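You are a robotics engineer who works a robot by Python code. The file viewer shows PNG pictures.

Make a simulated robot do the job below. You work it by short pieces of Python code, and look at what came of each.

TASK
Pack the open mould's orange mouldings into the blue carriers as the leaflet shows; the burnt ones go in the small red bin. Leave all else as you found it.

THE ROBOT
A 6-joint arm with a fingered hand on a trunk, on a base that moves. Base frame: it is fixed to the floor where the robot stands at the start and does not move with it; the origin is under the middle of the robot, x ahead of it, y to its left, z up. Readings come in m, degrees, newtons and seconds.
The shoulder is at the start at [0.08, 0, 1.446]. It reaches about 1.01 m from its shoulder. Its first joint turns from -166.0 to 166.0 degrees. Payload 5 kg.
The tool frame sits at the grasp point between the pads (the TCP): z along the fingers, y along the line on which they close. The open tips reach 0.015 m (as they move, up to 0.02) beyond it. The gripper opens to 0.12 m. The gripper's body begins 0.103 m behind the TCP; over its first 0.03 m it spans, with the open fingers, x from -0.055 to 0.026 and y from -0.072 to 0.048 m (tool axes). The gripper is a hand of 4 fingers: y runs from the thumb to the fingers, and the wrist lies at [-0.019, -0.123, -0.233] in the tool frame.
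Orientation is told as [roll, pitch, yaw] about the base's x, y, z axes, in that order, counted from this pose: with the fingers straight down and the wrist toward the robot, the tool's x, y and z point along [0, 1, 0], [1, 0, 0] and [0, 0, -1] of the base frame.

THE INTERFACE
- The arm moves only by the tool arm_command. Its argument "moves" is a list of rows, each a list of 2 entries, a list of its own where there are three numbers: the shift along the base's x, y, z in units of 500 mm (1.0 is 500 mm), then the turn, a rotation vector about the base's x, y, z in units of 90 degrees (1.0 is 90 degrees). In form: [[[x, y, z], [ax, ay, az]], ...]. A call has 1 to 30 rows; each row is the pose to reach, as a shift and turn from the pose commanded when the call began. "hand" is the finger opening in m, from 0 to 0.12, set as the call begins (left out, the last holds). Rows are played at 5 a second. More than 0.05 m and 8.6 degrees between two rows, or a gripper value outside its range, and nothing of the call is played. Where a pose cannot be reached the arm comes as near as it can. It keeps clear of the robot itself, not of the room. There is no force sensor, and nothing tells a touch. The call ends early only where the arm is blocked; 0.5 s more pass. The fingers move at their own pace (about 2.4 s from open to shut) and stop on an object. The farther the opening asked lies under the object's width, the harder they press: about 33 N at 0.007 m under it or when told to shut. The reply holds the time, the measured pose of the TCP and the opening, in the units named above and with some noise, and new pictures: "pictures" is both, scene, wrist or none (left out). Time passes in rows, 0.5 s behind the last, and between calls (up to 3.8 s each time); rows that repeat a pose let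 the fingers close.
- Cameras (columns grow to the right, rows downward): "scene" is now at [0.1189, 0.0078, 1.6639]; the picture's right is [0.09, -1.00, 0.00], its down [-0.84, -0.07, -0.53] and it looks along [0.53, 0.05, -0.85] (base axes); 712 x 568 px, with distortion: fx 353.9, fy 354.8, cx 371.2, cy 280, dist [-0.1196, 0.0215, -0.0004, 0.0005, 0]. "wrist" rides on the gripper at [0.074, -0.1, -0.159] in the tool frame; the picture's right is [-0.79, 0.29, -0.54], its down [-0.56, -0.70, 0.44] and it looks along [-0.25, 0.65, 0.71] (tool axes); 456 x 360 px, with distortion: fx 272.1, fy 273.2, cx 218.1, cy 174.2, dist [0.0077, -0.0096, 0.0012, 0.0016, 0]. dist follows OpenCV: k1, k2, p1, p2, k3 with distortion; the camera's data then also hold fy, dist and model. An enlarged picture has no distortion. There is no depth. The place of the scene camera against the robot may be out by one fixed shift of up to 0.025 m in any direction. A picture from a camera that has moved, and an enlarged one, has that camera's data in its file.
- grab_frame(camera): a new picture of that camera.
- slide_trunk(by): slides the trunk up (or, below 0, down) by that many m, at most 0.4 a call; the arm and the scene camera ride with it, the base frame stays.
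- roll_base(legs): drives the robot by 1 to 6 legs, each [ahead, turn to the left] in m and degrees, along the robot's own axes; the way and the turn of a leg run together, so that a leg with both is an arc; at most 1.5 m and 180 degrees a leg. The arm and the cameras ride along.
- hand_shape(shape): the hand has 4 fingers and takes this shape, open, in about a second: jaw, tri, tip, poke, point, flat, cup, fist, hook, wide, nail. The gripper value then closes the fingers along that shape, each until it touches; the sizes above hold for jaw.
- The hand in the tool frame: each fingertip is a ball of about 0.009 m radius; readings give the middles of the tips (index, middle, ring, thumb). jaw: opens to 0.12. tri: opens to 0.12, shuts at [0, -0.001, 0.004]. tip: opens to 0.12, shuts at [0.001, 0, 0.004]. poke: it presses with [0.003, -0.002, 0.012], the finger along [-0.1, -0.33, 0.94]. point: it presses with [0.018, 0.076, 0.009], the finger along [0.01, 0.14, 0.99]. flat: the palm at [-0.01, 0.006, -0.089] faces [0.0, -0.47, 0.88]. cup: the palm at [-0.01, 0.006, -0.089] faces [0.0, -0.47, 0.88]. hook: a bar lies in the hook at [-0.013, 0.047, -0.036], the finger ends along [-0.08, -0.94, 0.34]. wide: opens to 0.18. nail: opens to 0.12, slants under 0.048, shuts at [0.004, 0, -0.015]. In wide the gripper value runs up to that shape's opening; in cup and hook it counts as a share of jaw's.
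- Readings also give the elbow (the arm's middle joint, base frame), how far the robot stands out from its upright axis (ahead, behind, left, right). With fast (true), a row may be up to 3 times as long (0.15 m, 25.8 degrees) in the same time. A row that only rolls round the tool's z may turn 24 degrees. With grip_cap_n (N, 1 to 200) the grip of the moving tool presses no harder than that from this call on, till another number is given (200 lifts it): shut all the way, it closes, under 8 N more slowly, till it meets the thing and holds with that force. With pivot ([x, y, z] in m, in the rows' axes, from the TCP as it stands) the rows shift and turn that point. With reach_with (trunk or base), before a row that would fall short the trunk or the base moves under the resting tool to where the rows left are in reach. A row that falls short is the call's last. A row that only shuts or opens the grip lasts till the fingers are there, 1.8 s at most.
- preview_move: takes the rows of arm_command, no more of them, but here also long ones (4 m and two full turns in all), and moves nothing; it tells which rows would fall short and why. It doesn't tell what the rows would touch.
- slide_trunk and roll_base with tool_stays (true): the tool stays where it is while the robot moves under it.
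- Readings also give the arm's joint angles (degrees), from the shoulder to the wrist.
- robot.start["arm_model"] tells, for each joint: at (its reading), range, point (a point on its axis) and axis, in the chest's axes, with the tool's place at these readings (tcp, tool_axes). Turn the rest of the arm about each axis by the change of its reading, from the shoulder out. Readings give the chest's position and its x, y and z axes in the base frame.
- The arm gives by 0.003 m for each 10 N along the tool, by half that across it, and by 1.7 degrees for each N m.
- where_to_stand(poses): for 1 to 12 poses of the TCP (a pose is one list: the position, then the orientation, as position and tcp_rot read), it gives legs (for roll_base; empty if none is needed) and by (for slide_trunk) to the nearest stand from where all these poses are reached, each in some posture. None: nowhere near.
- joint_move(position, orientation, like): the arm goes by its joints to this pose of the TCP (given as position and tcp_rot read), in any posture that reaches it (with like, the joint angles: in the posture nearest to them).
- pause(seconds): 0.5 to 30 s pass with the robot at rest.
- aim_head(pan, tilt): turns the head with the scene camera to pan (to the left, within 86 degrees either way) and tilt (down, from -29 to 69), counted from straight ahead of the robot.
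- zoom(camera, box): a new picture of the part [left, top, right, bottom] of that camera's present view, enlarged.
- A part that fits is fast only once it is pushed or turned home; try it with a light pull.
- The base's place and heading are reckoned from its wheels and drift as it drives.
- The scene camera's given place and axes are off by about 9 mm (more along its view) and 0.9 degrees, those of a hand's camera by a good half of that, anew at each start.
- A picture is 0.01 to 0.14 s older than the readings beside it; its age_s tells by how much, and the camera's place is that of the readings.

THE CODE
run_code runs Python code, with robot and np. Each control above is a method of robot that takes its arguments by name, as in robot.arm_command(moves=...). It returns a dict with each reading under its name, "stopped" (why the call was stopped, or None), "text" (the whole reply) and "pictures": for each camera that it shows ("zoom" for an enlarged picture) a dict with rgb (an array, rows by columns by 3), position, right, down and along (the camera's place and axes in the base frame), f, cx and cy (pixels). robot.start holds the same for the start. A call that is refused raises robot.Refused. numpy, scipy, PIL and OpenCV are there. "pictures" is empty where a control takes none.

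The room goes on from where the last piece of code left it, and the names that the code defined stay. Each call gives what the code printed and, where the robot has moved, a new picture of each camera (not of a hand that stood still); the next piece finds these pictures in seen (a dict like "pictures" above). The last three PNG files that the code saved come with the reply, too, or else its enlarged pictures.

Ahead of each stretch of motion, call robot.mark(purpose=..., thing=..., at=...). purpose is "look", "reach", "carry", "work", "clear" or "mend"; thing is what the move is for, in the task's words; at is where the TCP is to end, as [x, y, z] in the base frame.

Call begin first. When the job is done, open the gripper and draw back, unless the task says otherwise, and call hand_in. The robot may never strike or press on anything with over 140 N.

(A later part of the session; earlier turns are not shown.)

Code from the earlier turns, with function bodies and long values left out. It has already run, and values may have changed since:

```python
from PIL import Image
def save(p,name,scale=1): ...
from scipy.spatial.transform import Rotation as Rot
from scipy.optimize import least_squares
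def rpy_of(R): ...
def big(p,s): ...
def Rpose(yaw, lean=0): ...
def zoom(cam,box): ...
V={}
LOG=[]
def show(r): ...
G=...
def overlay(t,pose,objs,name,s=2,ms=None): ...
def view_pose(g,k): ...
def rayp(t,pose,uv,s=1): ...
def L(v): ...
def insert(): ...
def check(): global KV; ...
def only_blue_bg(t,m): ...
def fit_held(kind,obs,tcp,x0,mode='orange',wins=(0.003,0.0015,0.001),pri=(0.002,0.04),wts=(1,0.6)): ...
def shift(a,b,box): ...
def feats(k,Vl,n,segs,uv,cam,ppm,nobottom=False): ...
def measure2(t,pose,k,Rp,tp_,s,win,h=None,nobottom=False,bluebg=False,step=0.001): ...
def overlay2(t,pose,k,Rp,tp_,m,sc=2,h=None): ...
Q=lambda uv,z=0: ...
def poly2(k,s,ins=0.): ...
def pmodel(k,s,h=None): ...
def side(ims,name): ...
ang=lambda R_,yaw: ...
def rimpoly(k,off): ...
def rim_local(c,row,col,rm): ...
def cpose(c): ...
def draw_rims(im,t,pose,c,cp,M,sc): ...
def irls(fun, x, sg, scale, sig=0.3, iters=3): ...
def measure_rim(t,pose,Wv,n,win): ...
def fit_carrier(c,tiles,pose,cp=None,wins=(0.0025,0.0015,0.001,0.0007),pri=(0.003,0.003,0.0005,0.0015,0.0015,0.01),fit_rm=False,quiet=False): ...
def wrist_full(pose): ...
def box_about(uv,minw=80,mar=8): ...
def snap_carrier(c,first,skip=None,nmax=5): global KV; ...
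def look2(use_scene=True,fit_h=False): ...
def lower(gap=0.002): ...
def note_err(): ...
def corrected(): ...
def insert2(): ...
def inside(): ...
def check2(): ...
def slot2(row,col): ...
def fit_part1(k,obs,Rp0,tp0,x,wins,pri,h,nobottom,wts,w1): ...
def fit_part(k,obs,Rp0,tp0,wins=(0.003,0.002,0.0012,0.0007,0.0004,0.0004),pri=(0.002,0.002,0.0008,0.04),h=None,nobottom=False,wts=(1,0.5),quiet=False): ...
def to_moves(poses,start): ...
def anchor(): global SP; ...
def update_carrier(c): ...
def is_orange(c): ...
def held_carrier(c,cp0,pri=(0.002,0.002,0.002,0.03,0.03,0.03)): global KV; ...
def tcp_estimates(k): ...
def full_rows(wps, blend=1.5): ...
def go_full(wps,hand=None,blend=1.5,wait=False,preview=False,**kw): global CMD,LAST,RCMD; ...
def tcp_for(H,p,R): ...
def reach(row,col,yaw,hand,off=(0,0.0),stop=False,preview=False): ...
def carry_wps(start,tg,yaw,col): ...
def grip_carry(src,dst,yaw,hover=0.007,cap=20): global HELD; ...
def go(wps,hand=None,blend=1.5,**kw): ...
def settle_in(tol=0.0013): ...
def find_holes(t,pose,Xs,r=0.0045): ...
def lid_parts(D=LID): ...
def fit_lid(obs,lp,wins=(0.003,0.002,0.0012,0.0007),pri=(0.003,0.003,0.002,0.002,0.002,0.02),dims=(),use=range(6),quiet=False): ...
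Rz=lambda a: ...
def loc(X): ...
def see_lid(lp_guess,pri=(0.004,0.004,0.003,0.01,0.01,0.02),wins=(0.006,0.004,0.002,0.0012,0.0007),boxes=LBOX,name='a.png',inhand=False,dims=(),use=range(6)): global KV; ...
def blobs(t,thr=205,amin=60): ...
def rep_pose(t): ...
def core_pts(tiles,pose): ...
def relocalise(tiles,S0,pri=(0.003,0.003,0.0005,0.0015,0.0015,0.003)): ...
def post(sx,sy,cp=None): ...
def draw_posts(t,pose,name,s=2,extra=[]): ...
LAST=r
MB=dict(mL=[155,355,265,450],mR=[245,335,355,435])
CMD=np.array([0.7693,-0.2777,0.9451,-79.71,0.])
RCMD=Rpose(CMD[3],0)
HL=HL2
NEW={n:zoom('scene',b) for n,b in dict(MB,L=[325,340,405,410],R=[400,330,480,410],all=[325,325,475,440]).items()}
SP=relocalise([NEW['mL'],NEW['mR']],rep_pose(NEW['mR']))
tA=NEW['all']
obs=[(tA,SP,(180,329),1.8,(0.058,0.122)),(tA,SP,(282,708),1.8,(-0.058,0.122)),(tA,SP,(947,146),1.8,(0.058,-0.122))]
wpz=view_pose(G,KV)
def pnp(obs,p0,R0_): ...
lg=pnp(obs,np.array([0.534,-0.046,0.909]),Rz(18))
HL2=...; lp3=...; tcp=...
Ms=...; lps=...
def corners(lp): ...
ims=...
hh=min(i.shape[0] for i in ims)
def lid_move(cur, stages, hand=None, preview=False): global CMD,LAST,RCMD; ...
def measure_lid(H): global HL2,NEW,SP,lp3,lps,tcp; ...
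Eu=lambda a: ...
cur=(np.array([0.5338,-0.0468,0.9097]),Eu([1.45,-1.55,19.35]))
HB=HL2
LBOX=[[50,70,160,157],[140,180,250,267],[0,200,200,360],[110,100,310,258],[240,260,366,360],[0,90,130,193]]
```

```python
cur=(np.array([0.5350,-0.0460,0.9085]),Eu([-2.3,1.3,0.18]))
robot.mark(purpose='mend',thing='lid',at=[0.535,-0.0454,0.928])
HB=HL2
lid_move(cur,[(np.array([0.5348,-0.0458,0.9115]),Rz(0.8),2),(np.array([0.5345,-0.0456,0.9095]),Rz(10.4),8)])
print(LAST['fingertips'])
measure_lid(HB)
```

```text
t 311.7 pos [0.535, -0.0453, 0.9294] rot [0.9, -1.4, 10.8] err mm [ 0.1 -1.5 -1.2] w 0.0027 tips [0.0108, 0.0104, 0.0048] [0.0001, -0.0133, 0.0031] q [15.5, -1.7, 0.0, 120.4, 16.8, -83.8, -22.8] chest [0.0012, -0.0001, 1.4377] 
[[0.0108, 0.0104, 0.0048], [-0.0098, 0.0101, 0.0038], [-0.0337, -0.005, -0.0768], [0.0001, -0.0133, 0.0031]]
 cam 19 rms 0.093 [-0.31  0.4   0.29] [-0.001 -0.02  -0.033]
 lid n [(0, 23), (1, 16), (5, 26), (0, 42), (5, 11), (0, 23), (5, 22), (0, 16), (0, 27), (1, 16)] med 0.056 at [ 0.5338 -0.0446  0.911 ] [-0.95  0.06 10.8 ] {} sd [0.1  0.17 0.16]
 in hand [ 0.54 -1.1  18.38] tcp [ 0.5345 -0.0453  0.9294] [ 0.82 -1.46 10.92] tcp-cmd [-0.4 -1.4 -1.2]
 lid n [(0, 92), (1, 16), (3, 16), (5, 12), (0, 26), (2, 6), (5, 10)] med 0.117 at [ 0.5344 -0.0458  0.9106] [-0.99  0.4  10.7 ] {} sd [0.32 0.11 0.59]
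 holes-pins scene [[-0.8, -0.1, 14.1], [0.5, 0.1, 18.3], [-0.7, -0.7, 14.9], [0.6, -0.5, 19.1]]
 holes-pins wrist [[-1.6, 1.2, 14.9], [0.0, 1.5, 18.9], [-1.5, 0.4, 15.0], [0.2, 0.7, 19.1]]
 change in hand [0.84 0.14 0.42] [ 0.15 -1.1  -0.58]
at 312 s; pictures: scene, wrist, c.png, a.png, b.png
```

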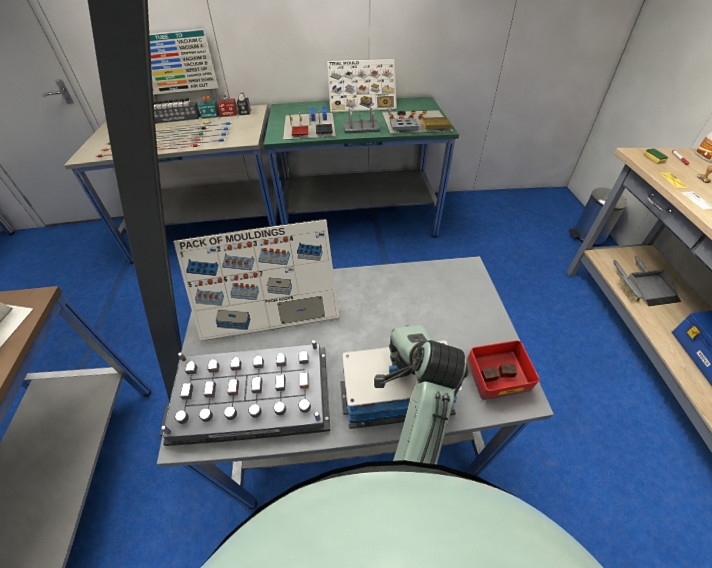

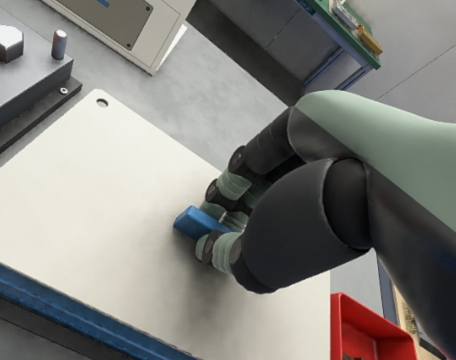

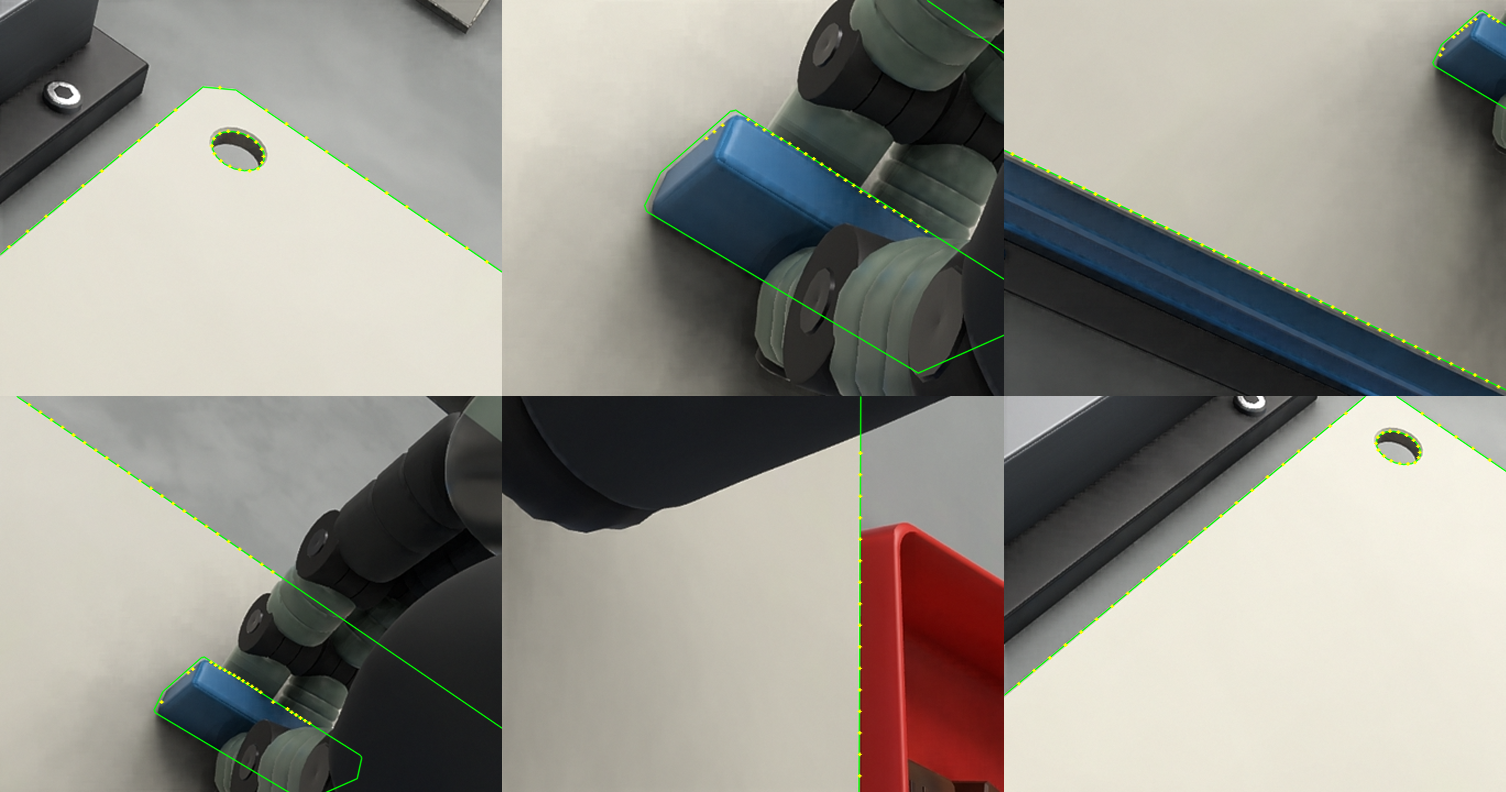

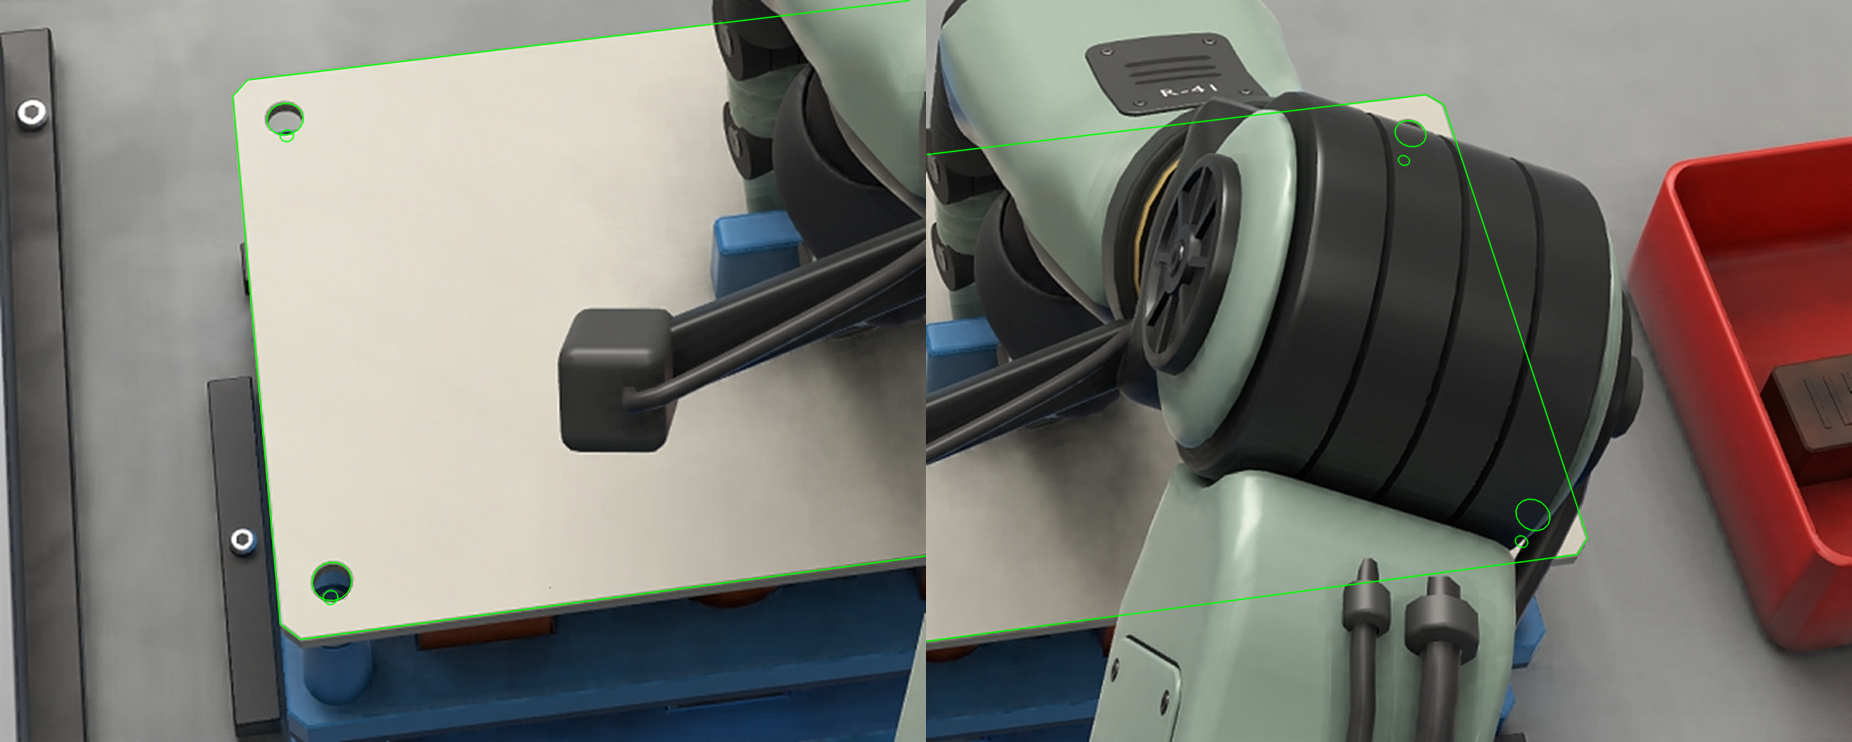

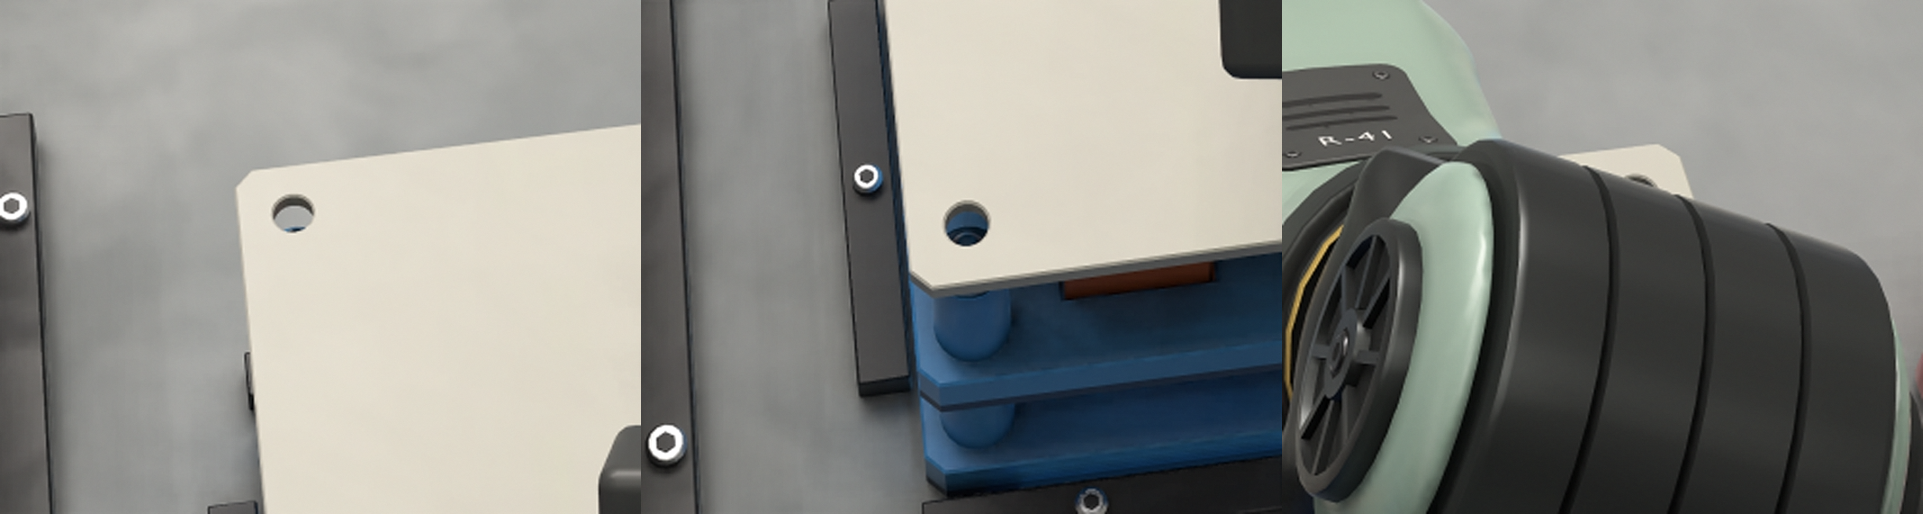

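```python
cur=(np.array([0.5343,-0.0457,0.9107]),Eu([-0.95,0.25,10.72]))
robot.mark(purpose='carry',thing='lid',at=[0.535,-0.0454,0.912])
HB=HL2
lid_move(cur,[(np.array([0.5345,-0.0456,0.9070]),Rz(10.4),2),(np.array([0.5345,-0.0456,0.8985]),Rz(10.4),3)])
print(LAST['fingertips'])
measure_lid(HB)
```

```text
t 312.9 pos [0.5336, -0.0467, 0.917] rot [1.7, -1.5, 10.4] err mm [-1.5 -2.6 -1.4] w 0.0027 tips [0.0108, 0.0104, 0.0048] [0.0001, -0.0133, 0.0031] q [16.1, -2.3, 0.0, 118.6, 17.6, -81.8, -23.1] chest [0.0013, -0.0001, 1.4377] 
[[0.0108, 0.0104, 0.0048], [-0.0098, 0.0101, 0.0038], [-0.0337, -0.005, -0.0768], [0.0001, -0.0133, 0.0031]]
 cam 19 rms 0.101 [-0.32  0.44  0.3 ] [-0.006 -0.024 -0.031]
 lid n [(0, 23), (1, 16), (5, 27), (0, 42), (5, 12), (0, 23), (5, 25), (0, 16), (0, 27), (1, 16)] med 0.058 at [ 0.5335 -0.0455  0.8989] [-0.14 -0.1  10.48] {} sd [0.11 0.17 0.16]
 in hand [ 0.5  -1.06 18.4 ] tcp [ 0.5343 -0.0464  0.9173] [ 1.74 -1.57 10.46] tcp-cmd [-0.8 -2.3 -1.1]
 lid n [(0, 93), (1, 16), (3, 16), (5, 17), (0, 28), (2, 9), (5, 14)] med 0.107 at [ 0.5341 -0.0465  0.8983] [-0.06  0.35 10.47] {} sd [0.31 0.1  0.58]
 holes-pins scene [[-0.6, -0.9, 3.9], [-0.3, -0.8, 4.1], [-0.6, -1.0, 4.6], [-0.3, -0.9, 4.8]]
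 holes-pins wrist [[-1.2, 0.2, 4.7], [-0.8, 0.2, 5.3], [-1.1, 0.0, 4.5], [-0.8, 0.1, 5.1]]
 change in hand [-0.04  0.03  0.02] [-0.06 -0.11 -0.12]
at 313 s; pictures: scene, wrist, c.png, a.png, b.png
```

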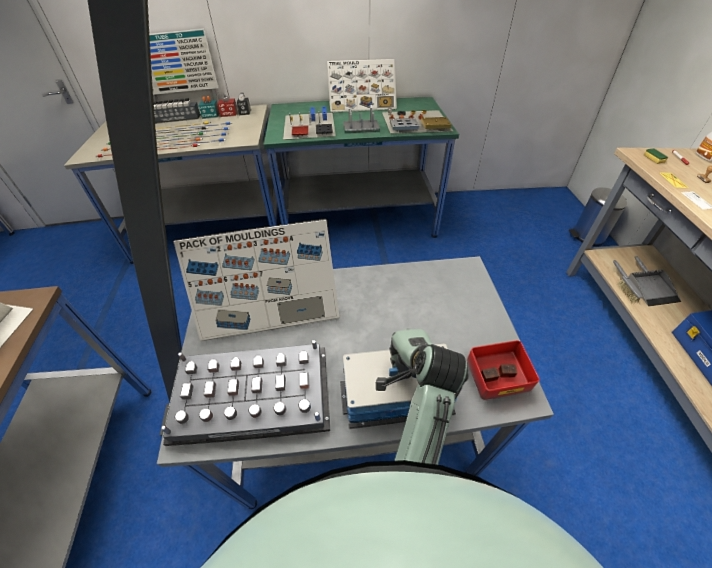

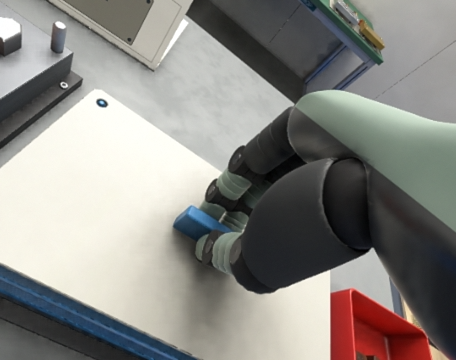

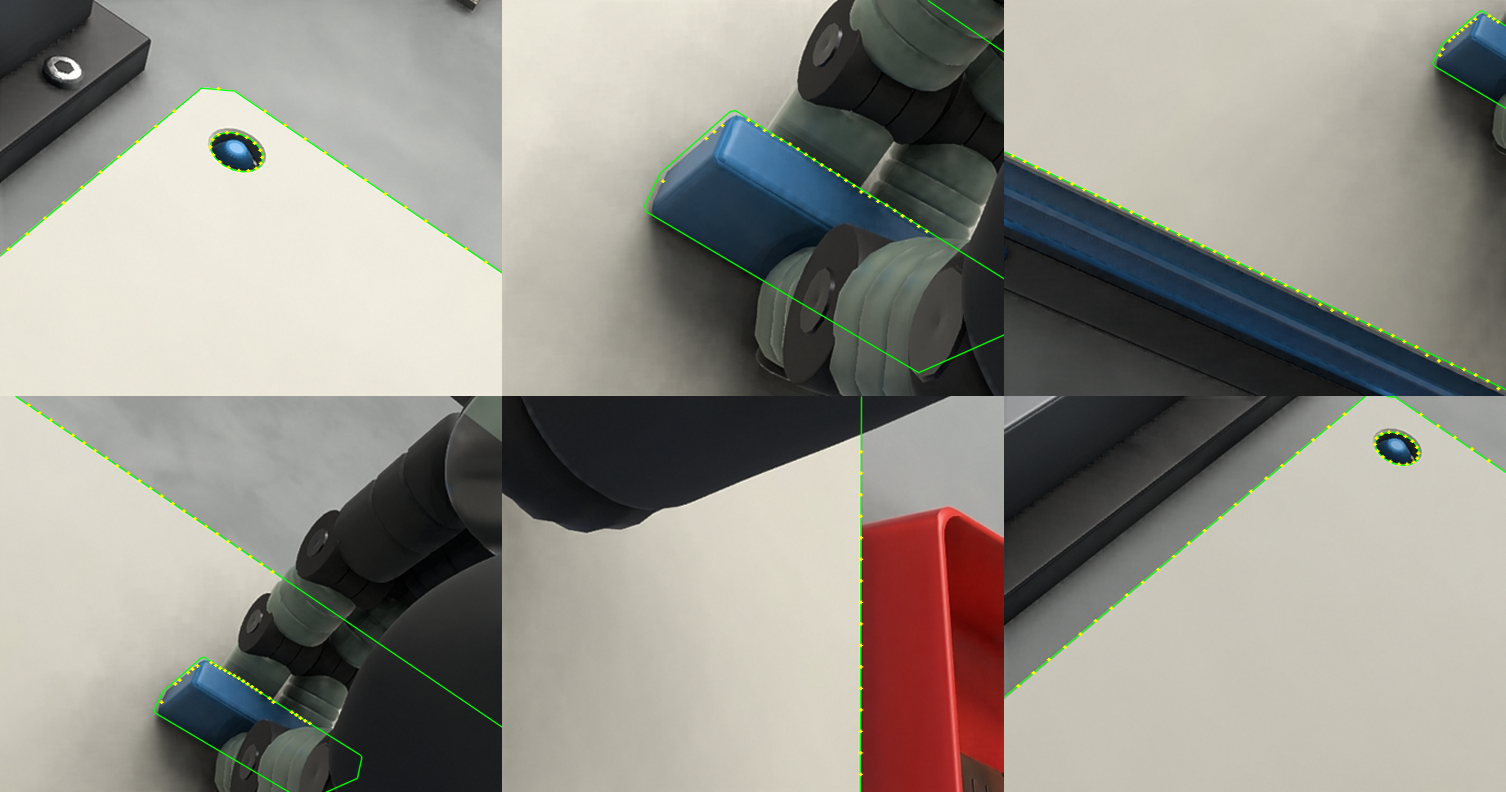

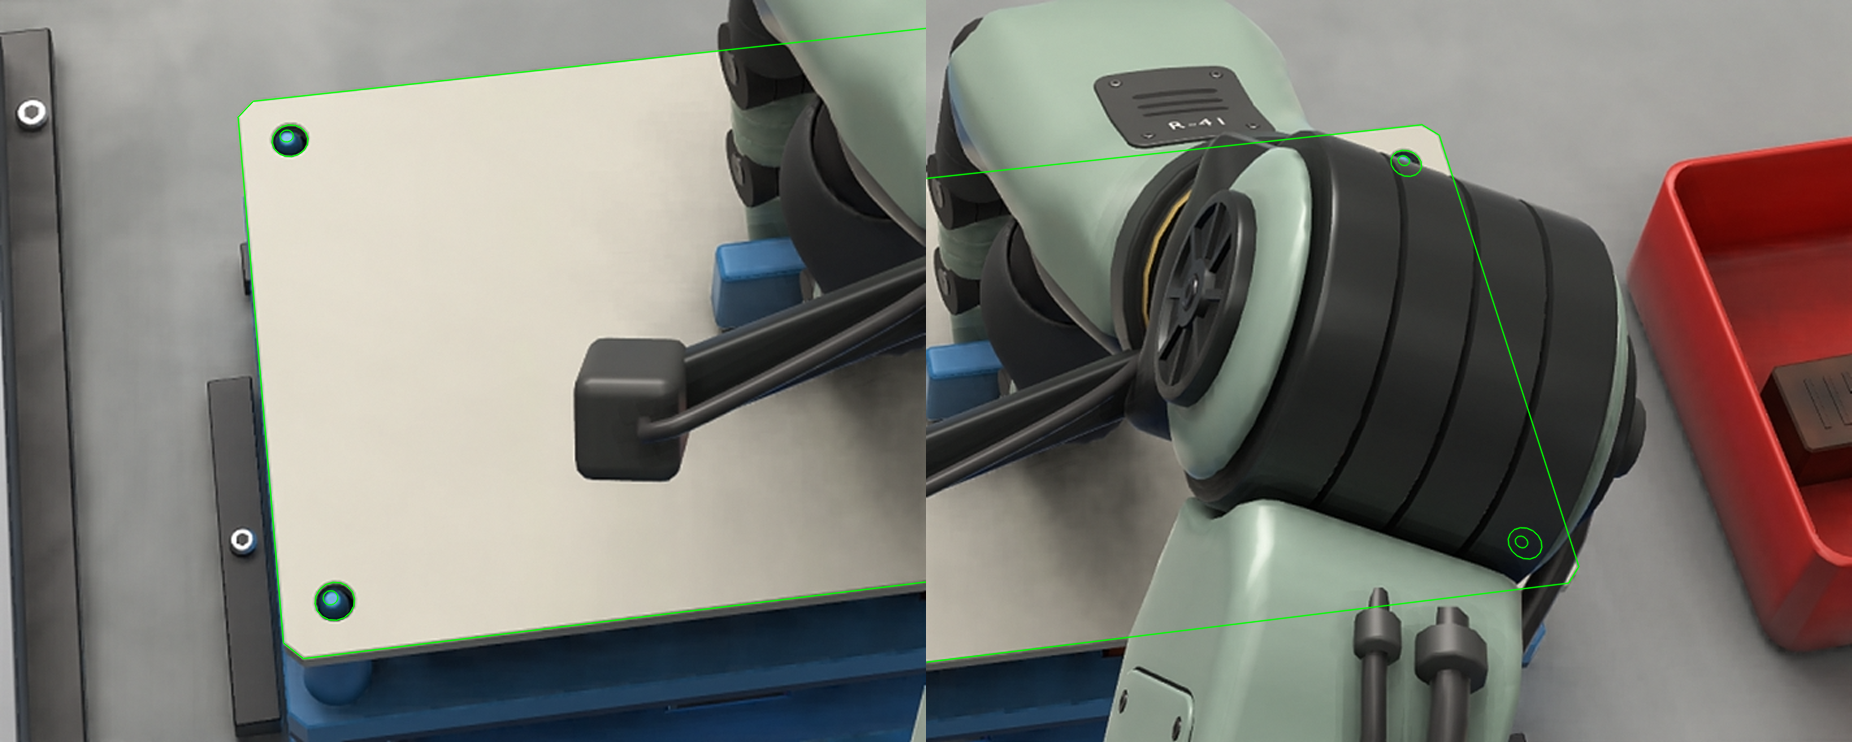

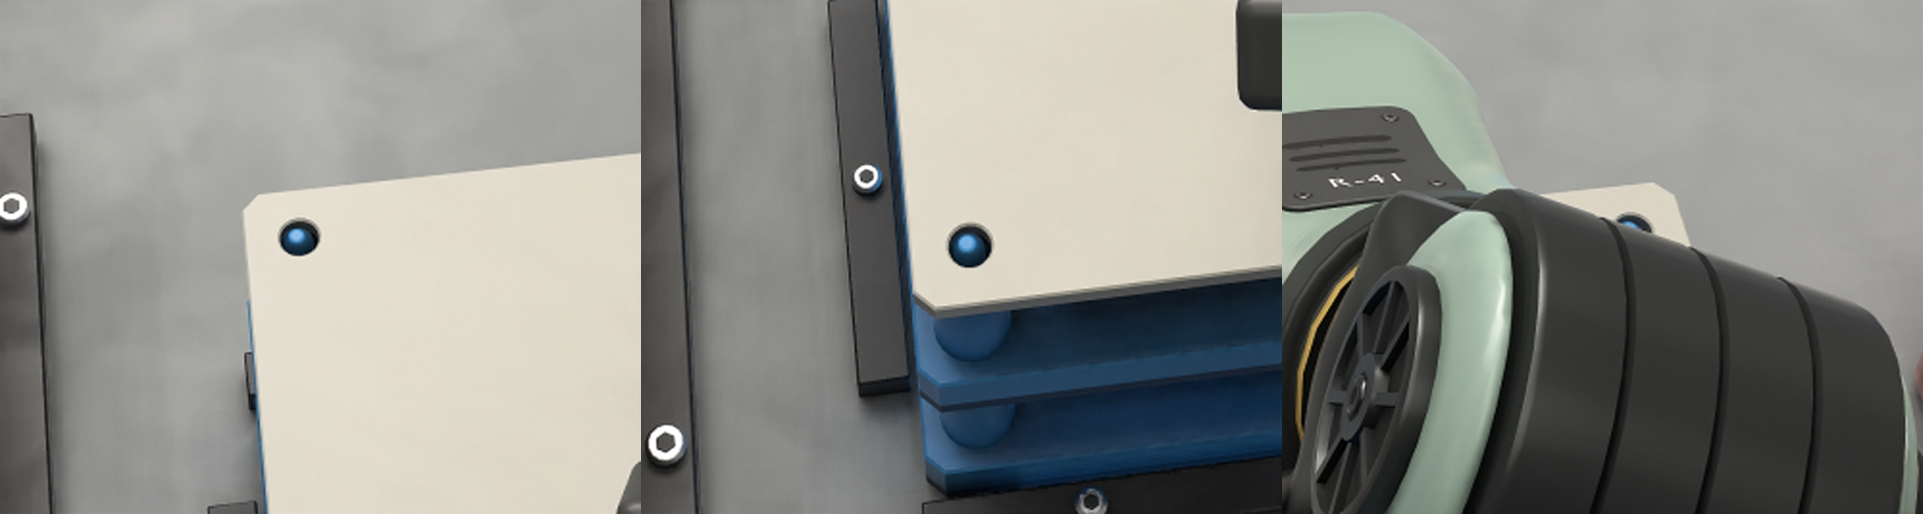

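```python
cur=(np.array([0.5341,-0.0463,0.8985]),Eu([-0.1,0.1,10.47]))
HB=HL2
lid_move(cur,[(np.array([0.5345,-0.0456,0.8920]),Rz(10.45),3)])
print(LAST['fingertips'])
measure_lid(HB)
```

```text
t 313.7 pos [0.5345, -0.0455, 0.9112] rot [1.8, -1.7, 10.3] err mm [-1.  -2.1 -0.7] w 0.0027 tips [0.0108, 0.0104, 0.0048] [0.0001, -0.0133, 0.0031] q [15.9, -2.6, 0.0, 117.9, 17.6, -80.7, -23.3] chest [0.0014, -0.0009, 1.4374] 
[[0.0108, 0.0104, 0.0048], [-0.0098, 0.0101, 0.0038], [-0.0337, -0.005, -0.0768], [0.0001, -0.0133, 0.0031]]
 cam 19 rms 0.102 [0.05 0.23 0.16] [ 0.02  -0.003 -0.041]
 lid n [(0, 23), (1, 15), (5, 28), (0, 42), (5, 11), (0, 23), (5, 30), (0, 16), (0, 27), (1, 15)] med 0.062 at [ 0.534  -0.0448  0.8932] [-0.   0.1 10.4] {} sd [0.11 0.17 0.16]
 in hand [ 0.31 -1.2  18.03] tcp [ 0.5348 -0.0455  0.9113] [ 1.76 -1.69 10.48] tcp-cmd [-0.7 -2.1 -0.7]
 lid n [(0, 92), (1, 16), (3, 16), (5, 18), (0, 32), (2, 11), (5, 13)] med 0.164 at [ 0.5345 -0.0454  0.893 ] [-0.06  0.33 10.33] {} sd [0.3  0.11 0.59]
 holes-pins scene [[0.1, 0.2, -1.4], [-0.2, 0.1, -1.2], [0.1, 0.3, -0.8], [-0.2, 0.2, -0.5]]
 holes-pins wrist [[-0.5, 0.8, -0.9], [-0.5, 0.8, -0.9], [-0.5, 0.8, -0.7], [-0.5, 0.8, -0.7]]
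 change in hand [-0.19 -0.14 -0.37] [0.32 0.11 0.11]
at 314 s; pictures: scene, wrist, c.png, a.png, b.png
```

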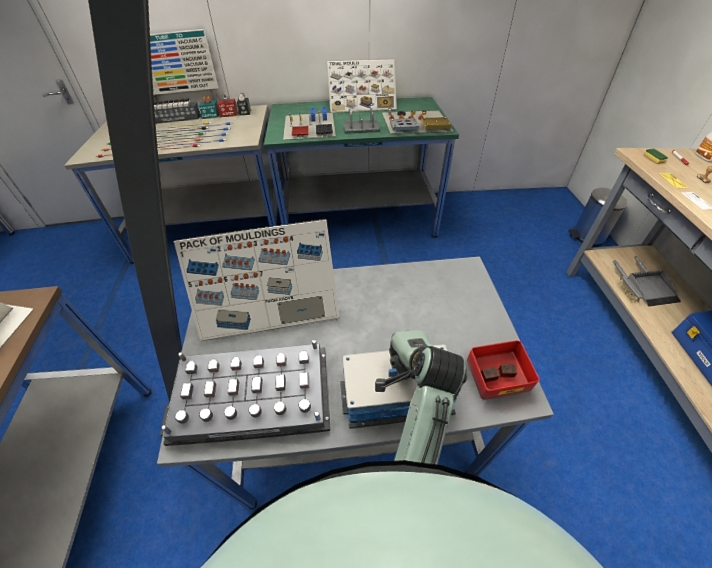

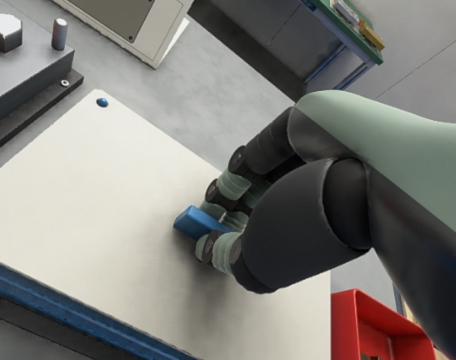

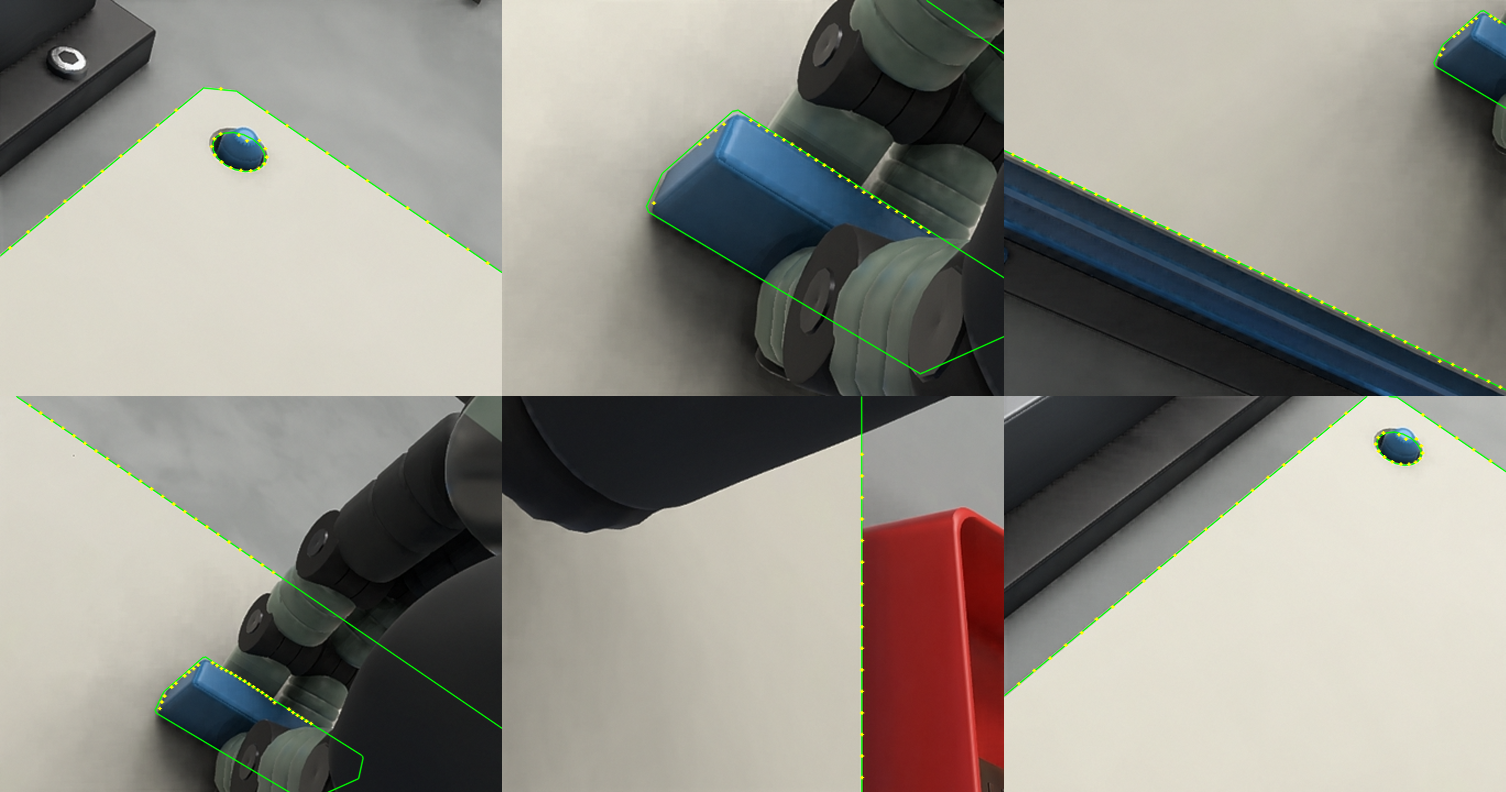

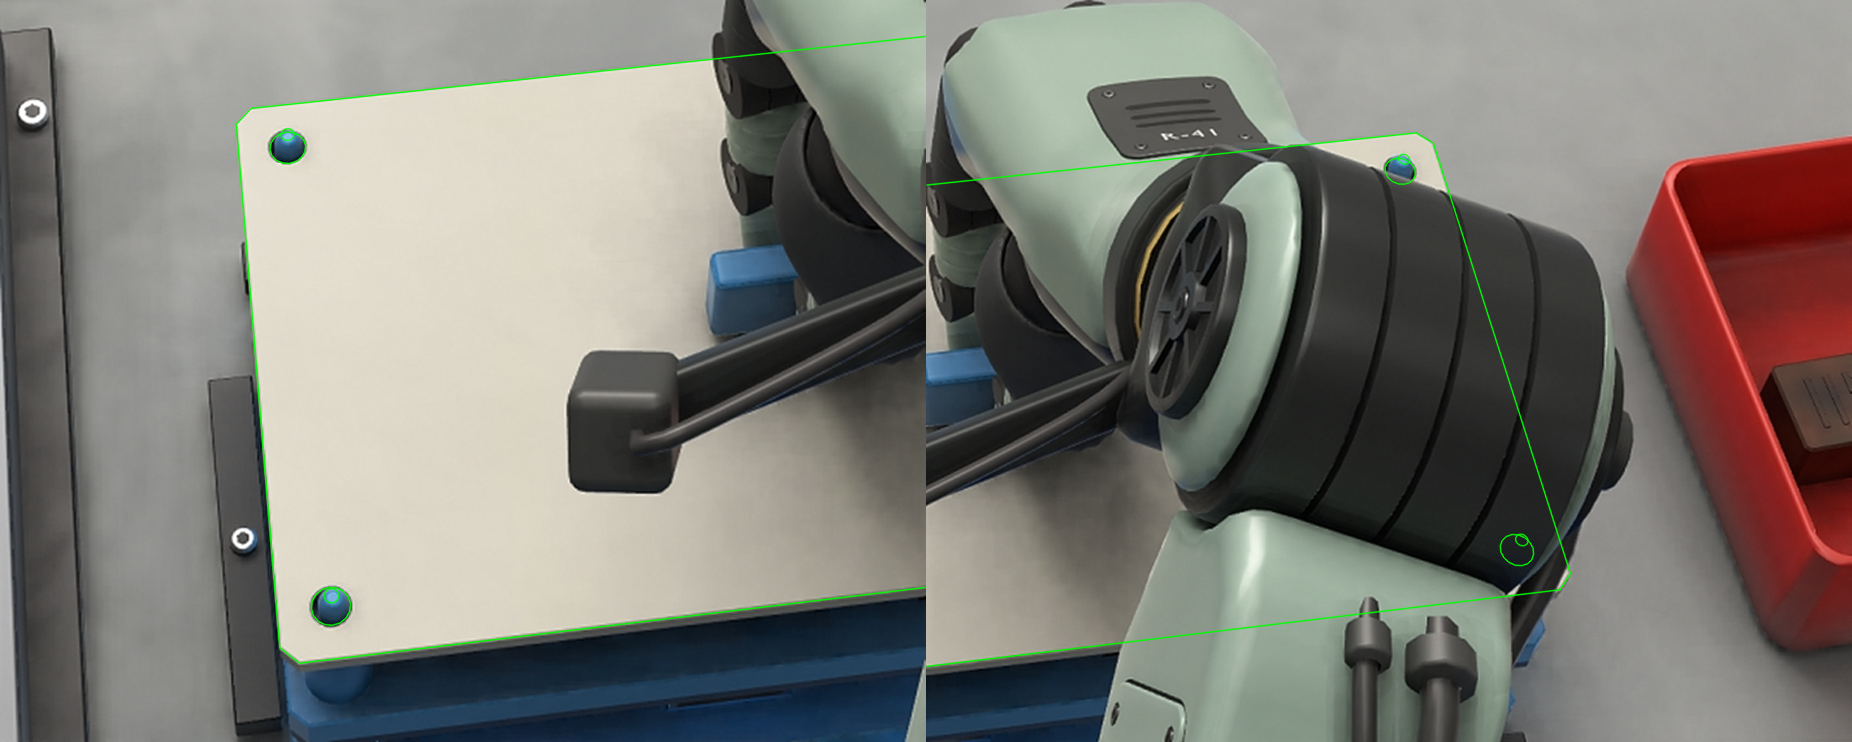

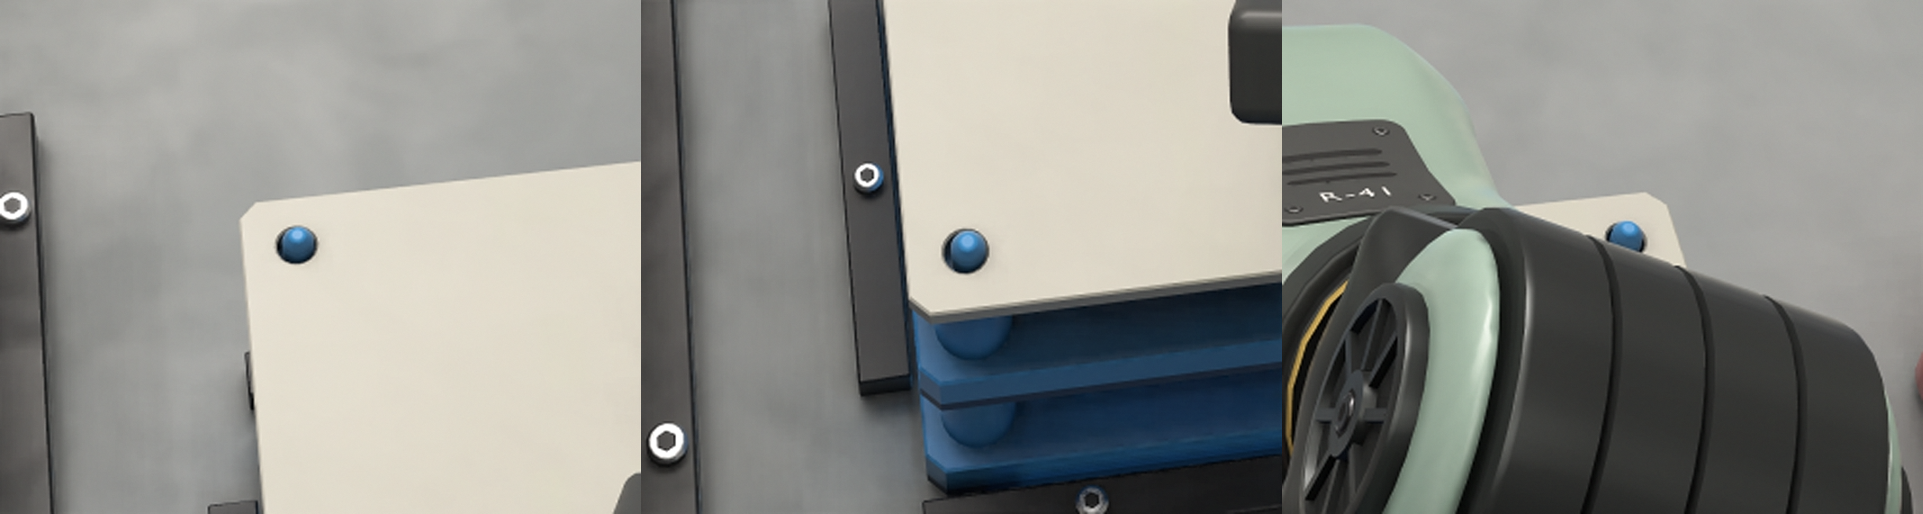

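```python
end=np.array([0.50,-0.27,1.02]);Re=Rpose(0,0)
wps=[(CMD[:3]+[0,0,0.012],RCMD,0.012),(CMD[:3]+[0,0,0.06],RCMD,0.03),(end,Re,0.04)]
go_full(wps,wait=True,preview=True)
ro=full_rows(wps);mv=[[L((o[:3]-CMD[:3])/0.5),L(o[3:]/(np.pi/2))] for o in ro]
assert robot.preview_move(moves=mv)['text'].startswith('every row')
robot.mark(purpose='clear',thing='lid',at=L(end))
go_full(wps,hand=0.04,wait=True)
NEW={n:zoom('scene',b) for n,b in dict(MB,L=[330,345,400,415],R=[400,330,470,410],all=[330,330,470,440],wide=[150,215,560,480],bin=[455,330,550,405]).items()}
SP=relocalise([NEW['mL'],NEW['mR']],rep_pose(NEW['mR']))
lps,_,Ms=fit_lid([(NEW['L'],SP),(NEW['R'],SP)],(np.array([0.5345,-0.0454,0.893]),Rz(10.4)),pri=(0.003,0.003,0.002,0.01,0.01,0.02),wins=(0.003,0.002,0.001,0.0007),use=(0,5))
save(NEW['all'],'a.png',1.8);save(NEW['wide'],'b.png',1.8);save(NEW['bin'],'c.png',1.2)
```

```text
every row is in reach
fingertips at the last pose, as now bent (base frame): [[0.509, -0.262, 1.012], [0.509, -0.283, 1.013], [0.494, -0.305, 1.094], [0.486, -0.271, 1.014]]
t 317.7 pos [0.4999, -0.2715, 1.0174] rot [0.0, -0.1, 0.0] err mm [-0.1 -1.5 -2.6] w 0.0394 tips [0.0107, 0.0286, 0.004] [0.0008, -0.0311, 0.0028] q [44.4, 13.8, 0.0, 118.1, 25.6, -102.2, -32.3] chest [0.0018, 0.0005, 1.4365] 
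 cam 19 rms 0.094 [-0.39  0.21  0.35] [ 0.004 -0.027 -0.04 ]
 lid n [(0, 105), (5, 66), (0, 110), (5, 80)] med 0.047 at [ 0.5352 -0.0453  0.8919] [-0.29  0.17 10.25] {} sd [0.3  0.09 0.56]
at 318 s; pictures: scene, wrist, a.png, b.png, c.png
```

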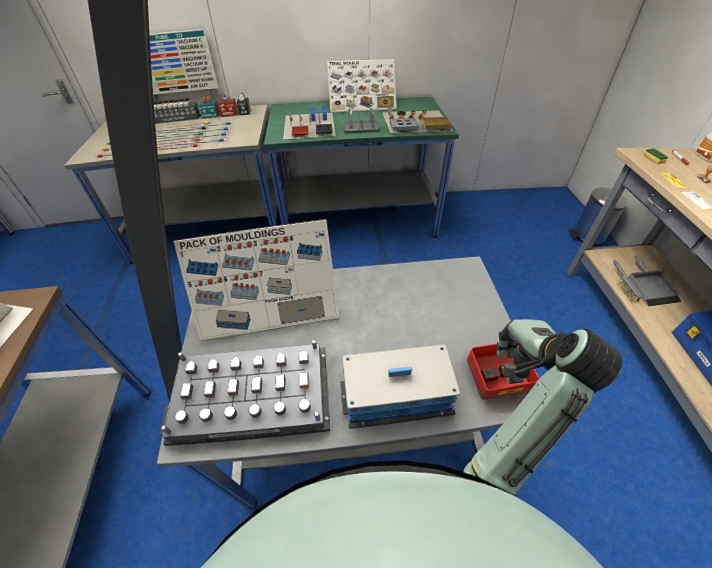

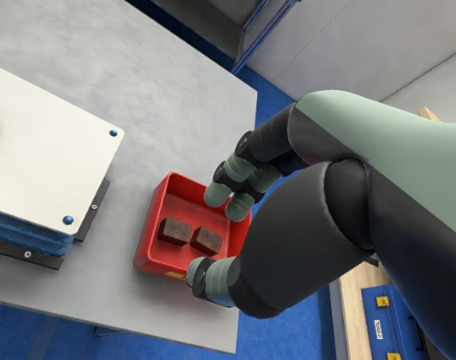

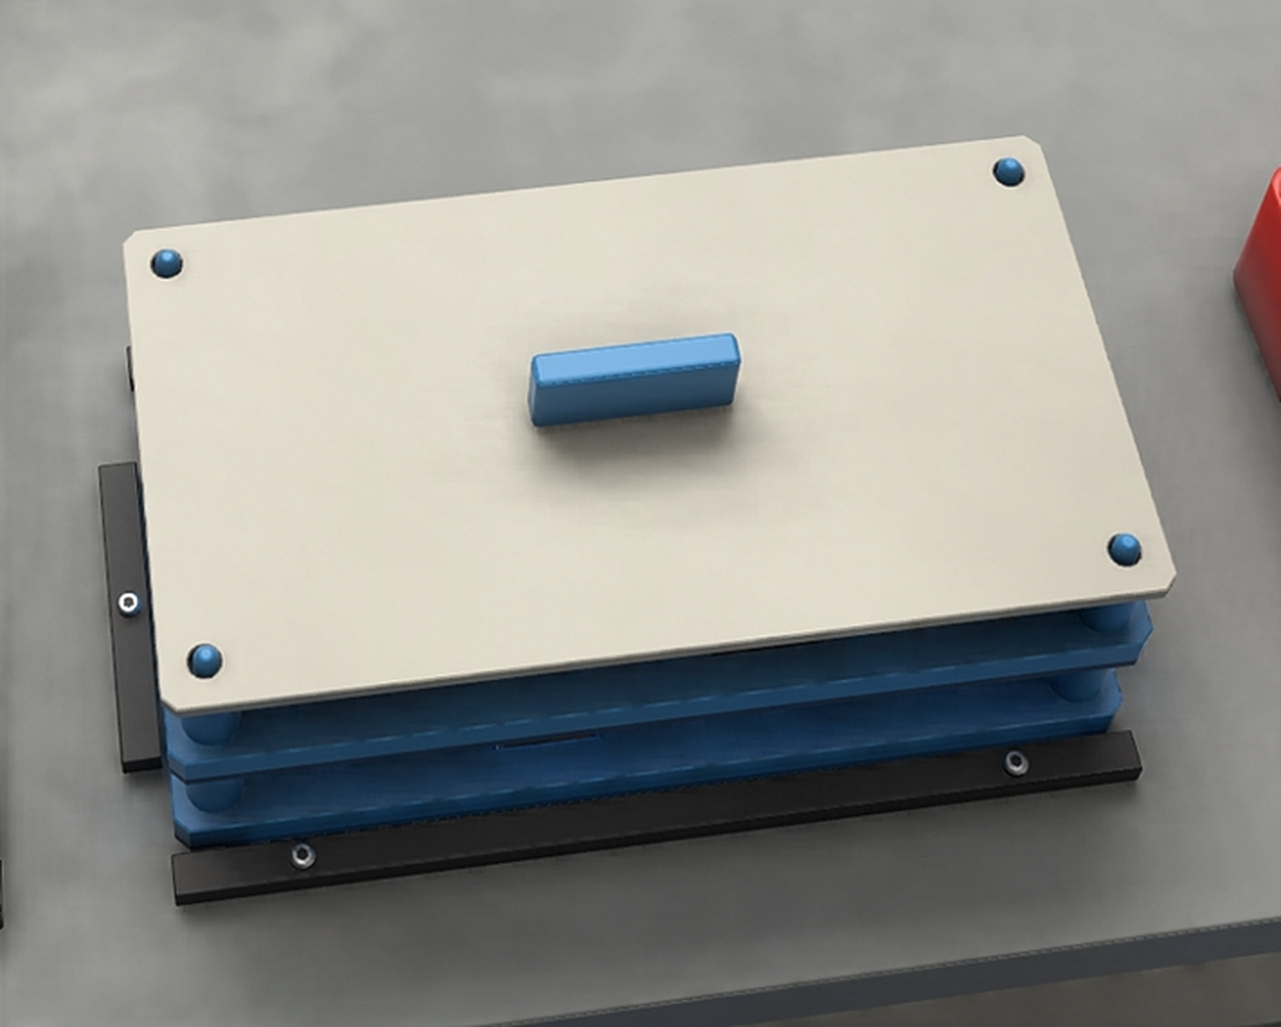

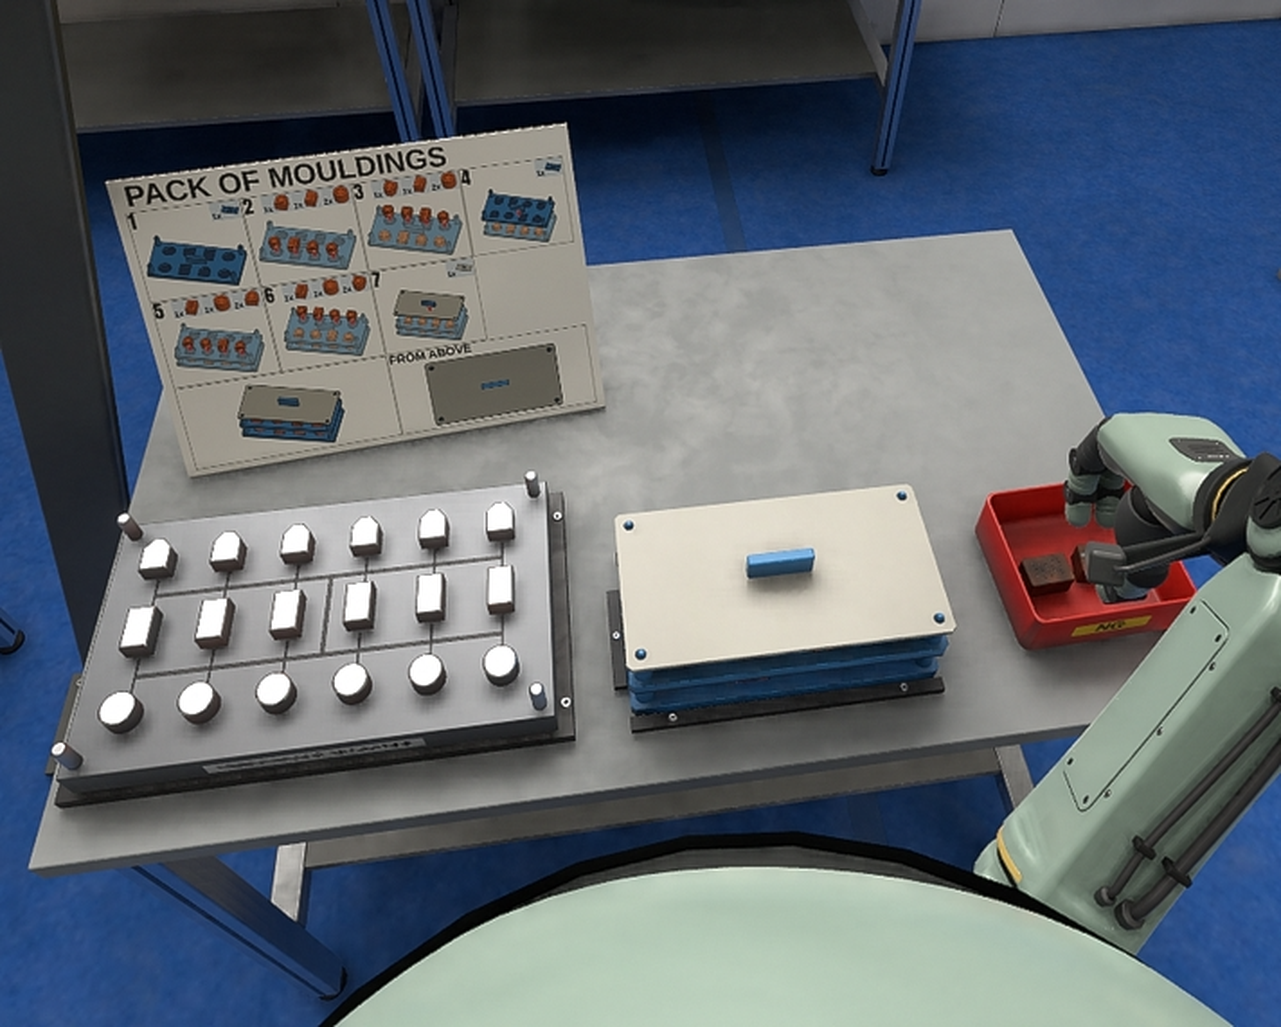

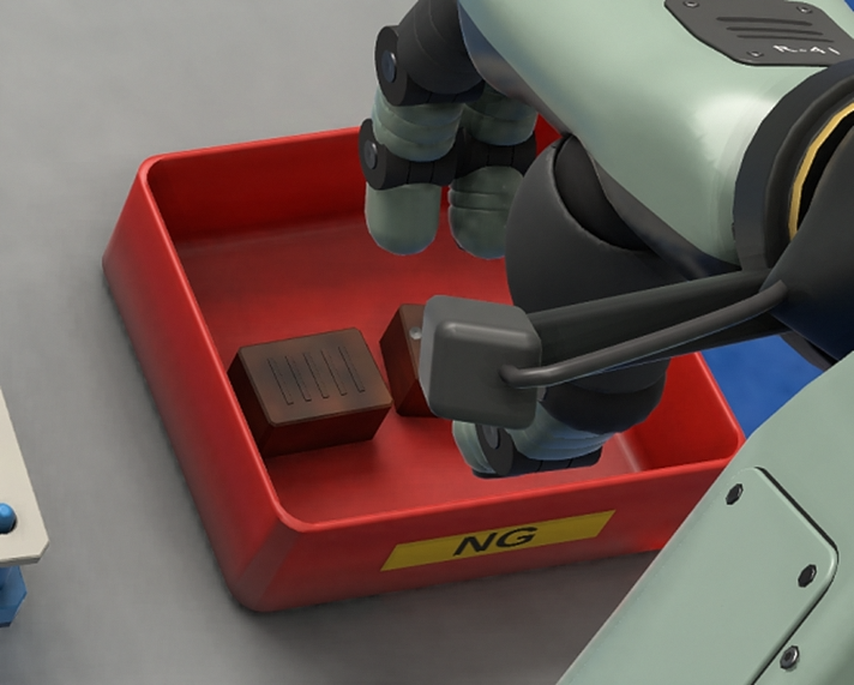

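Request:
hand_in()

```text
Handed in.
```

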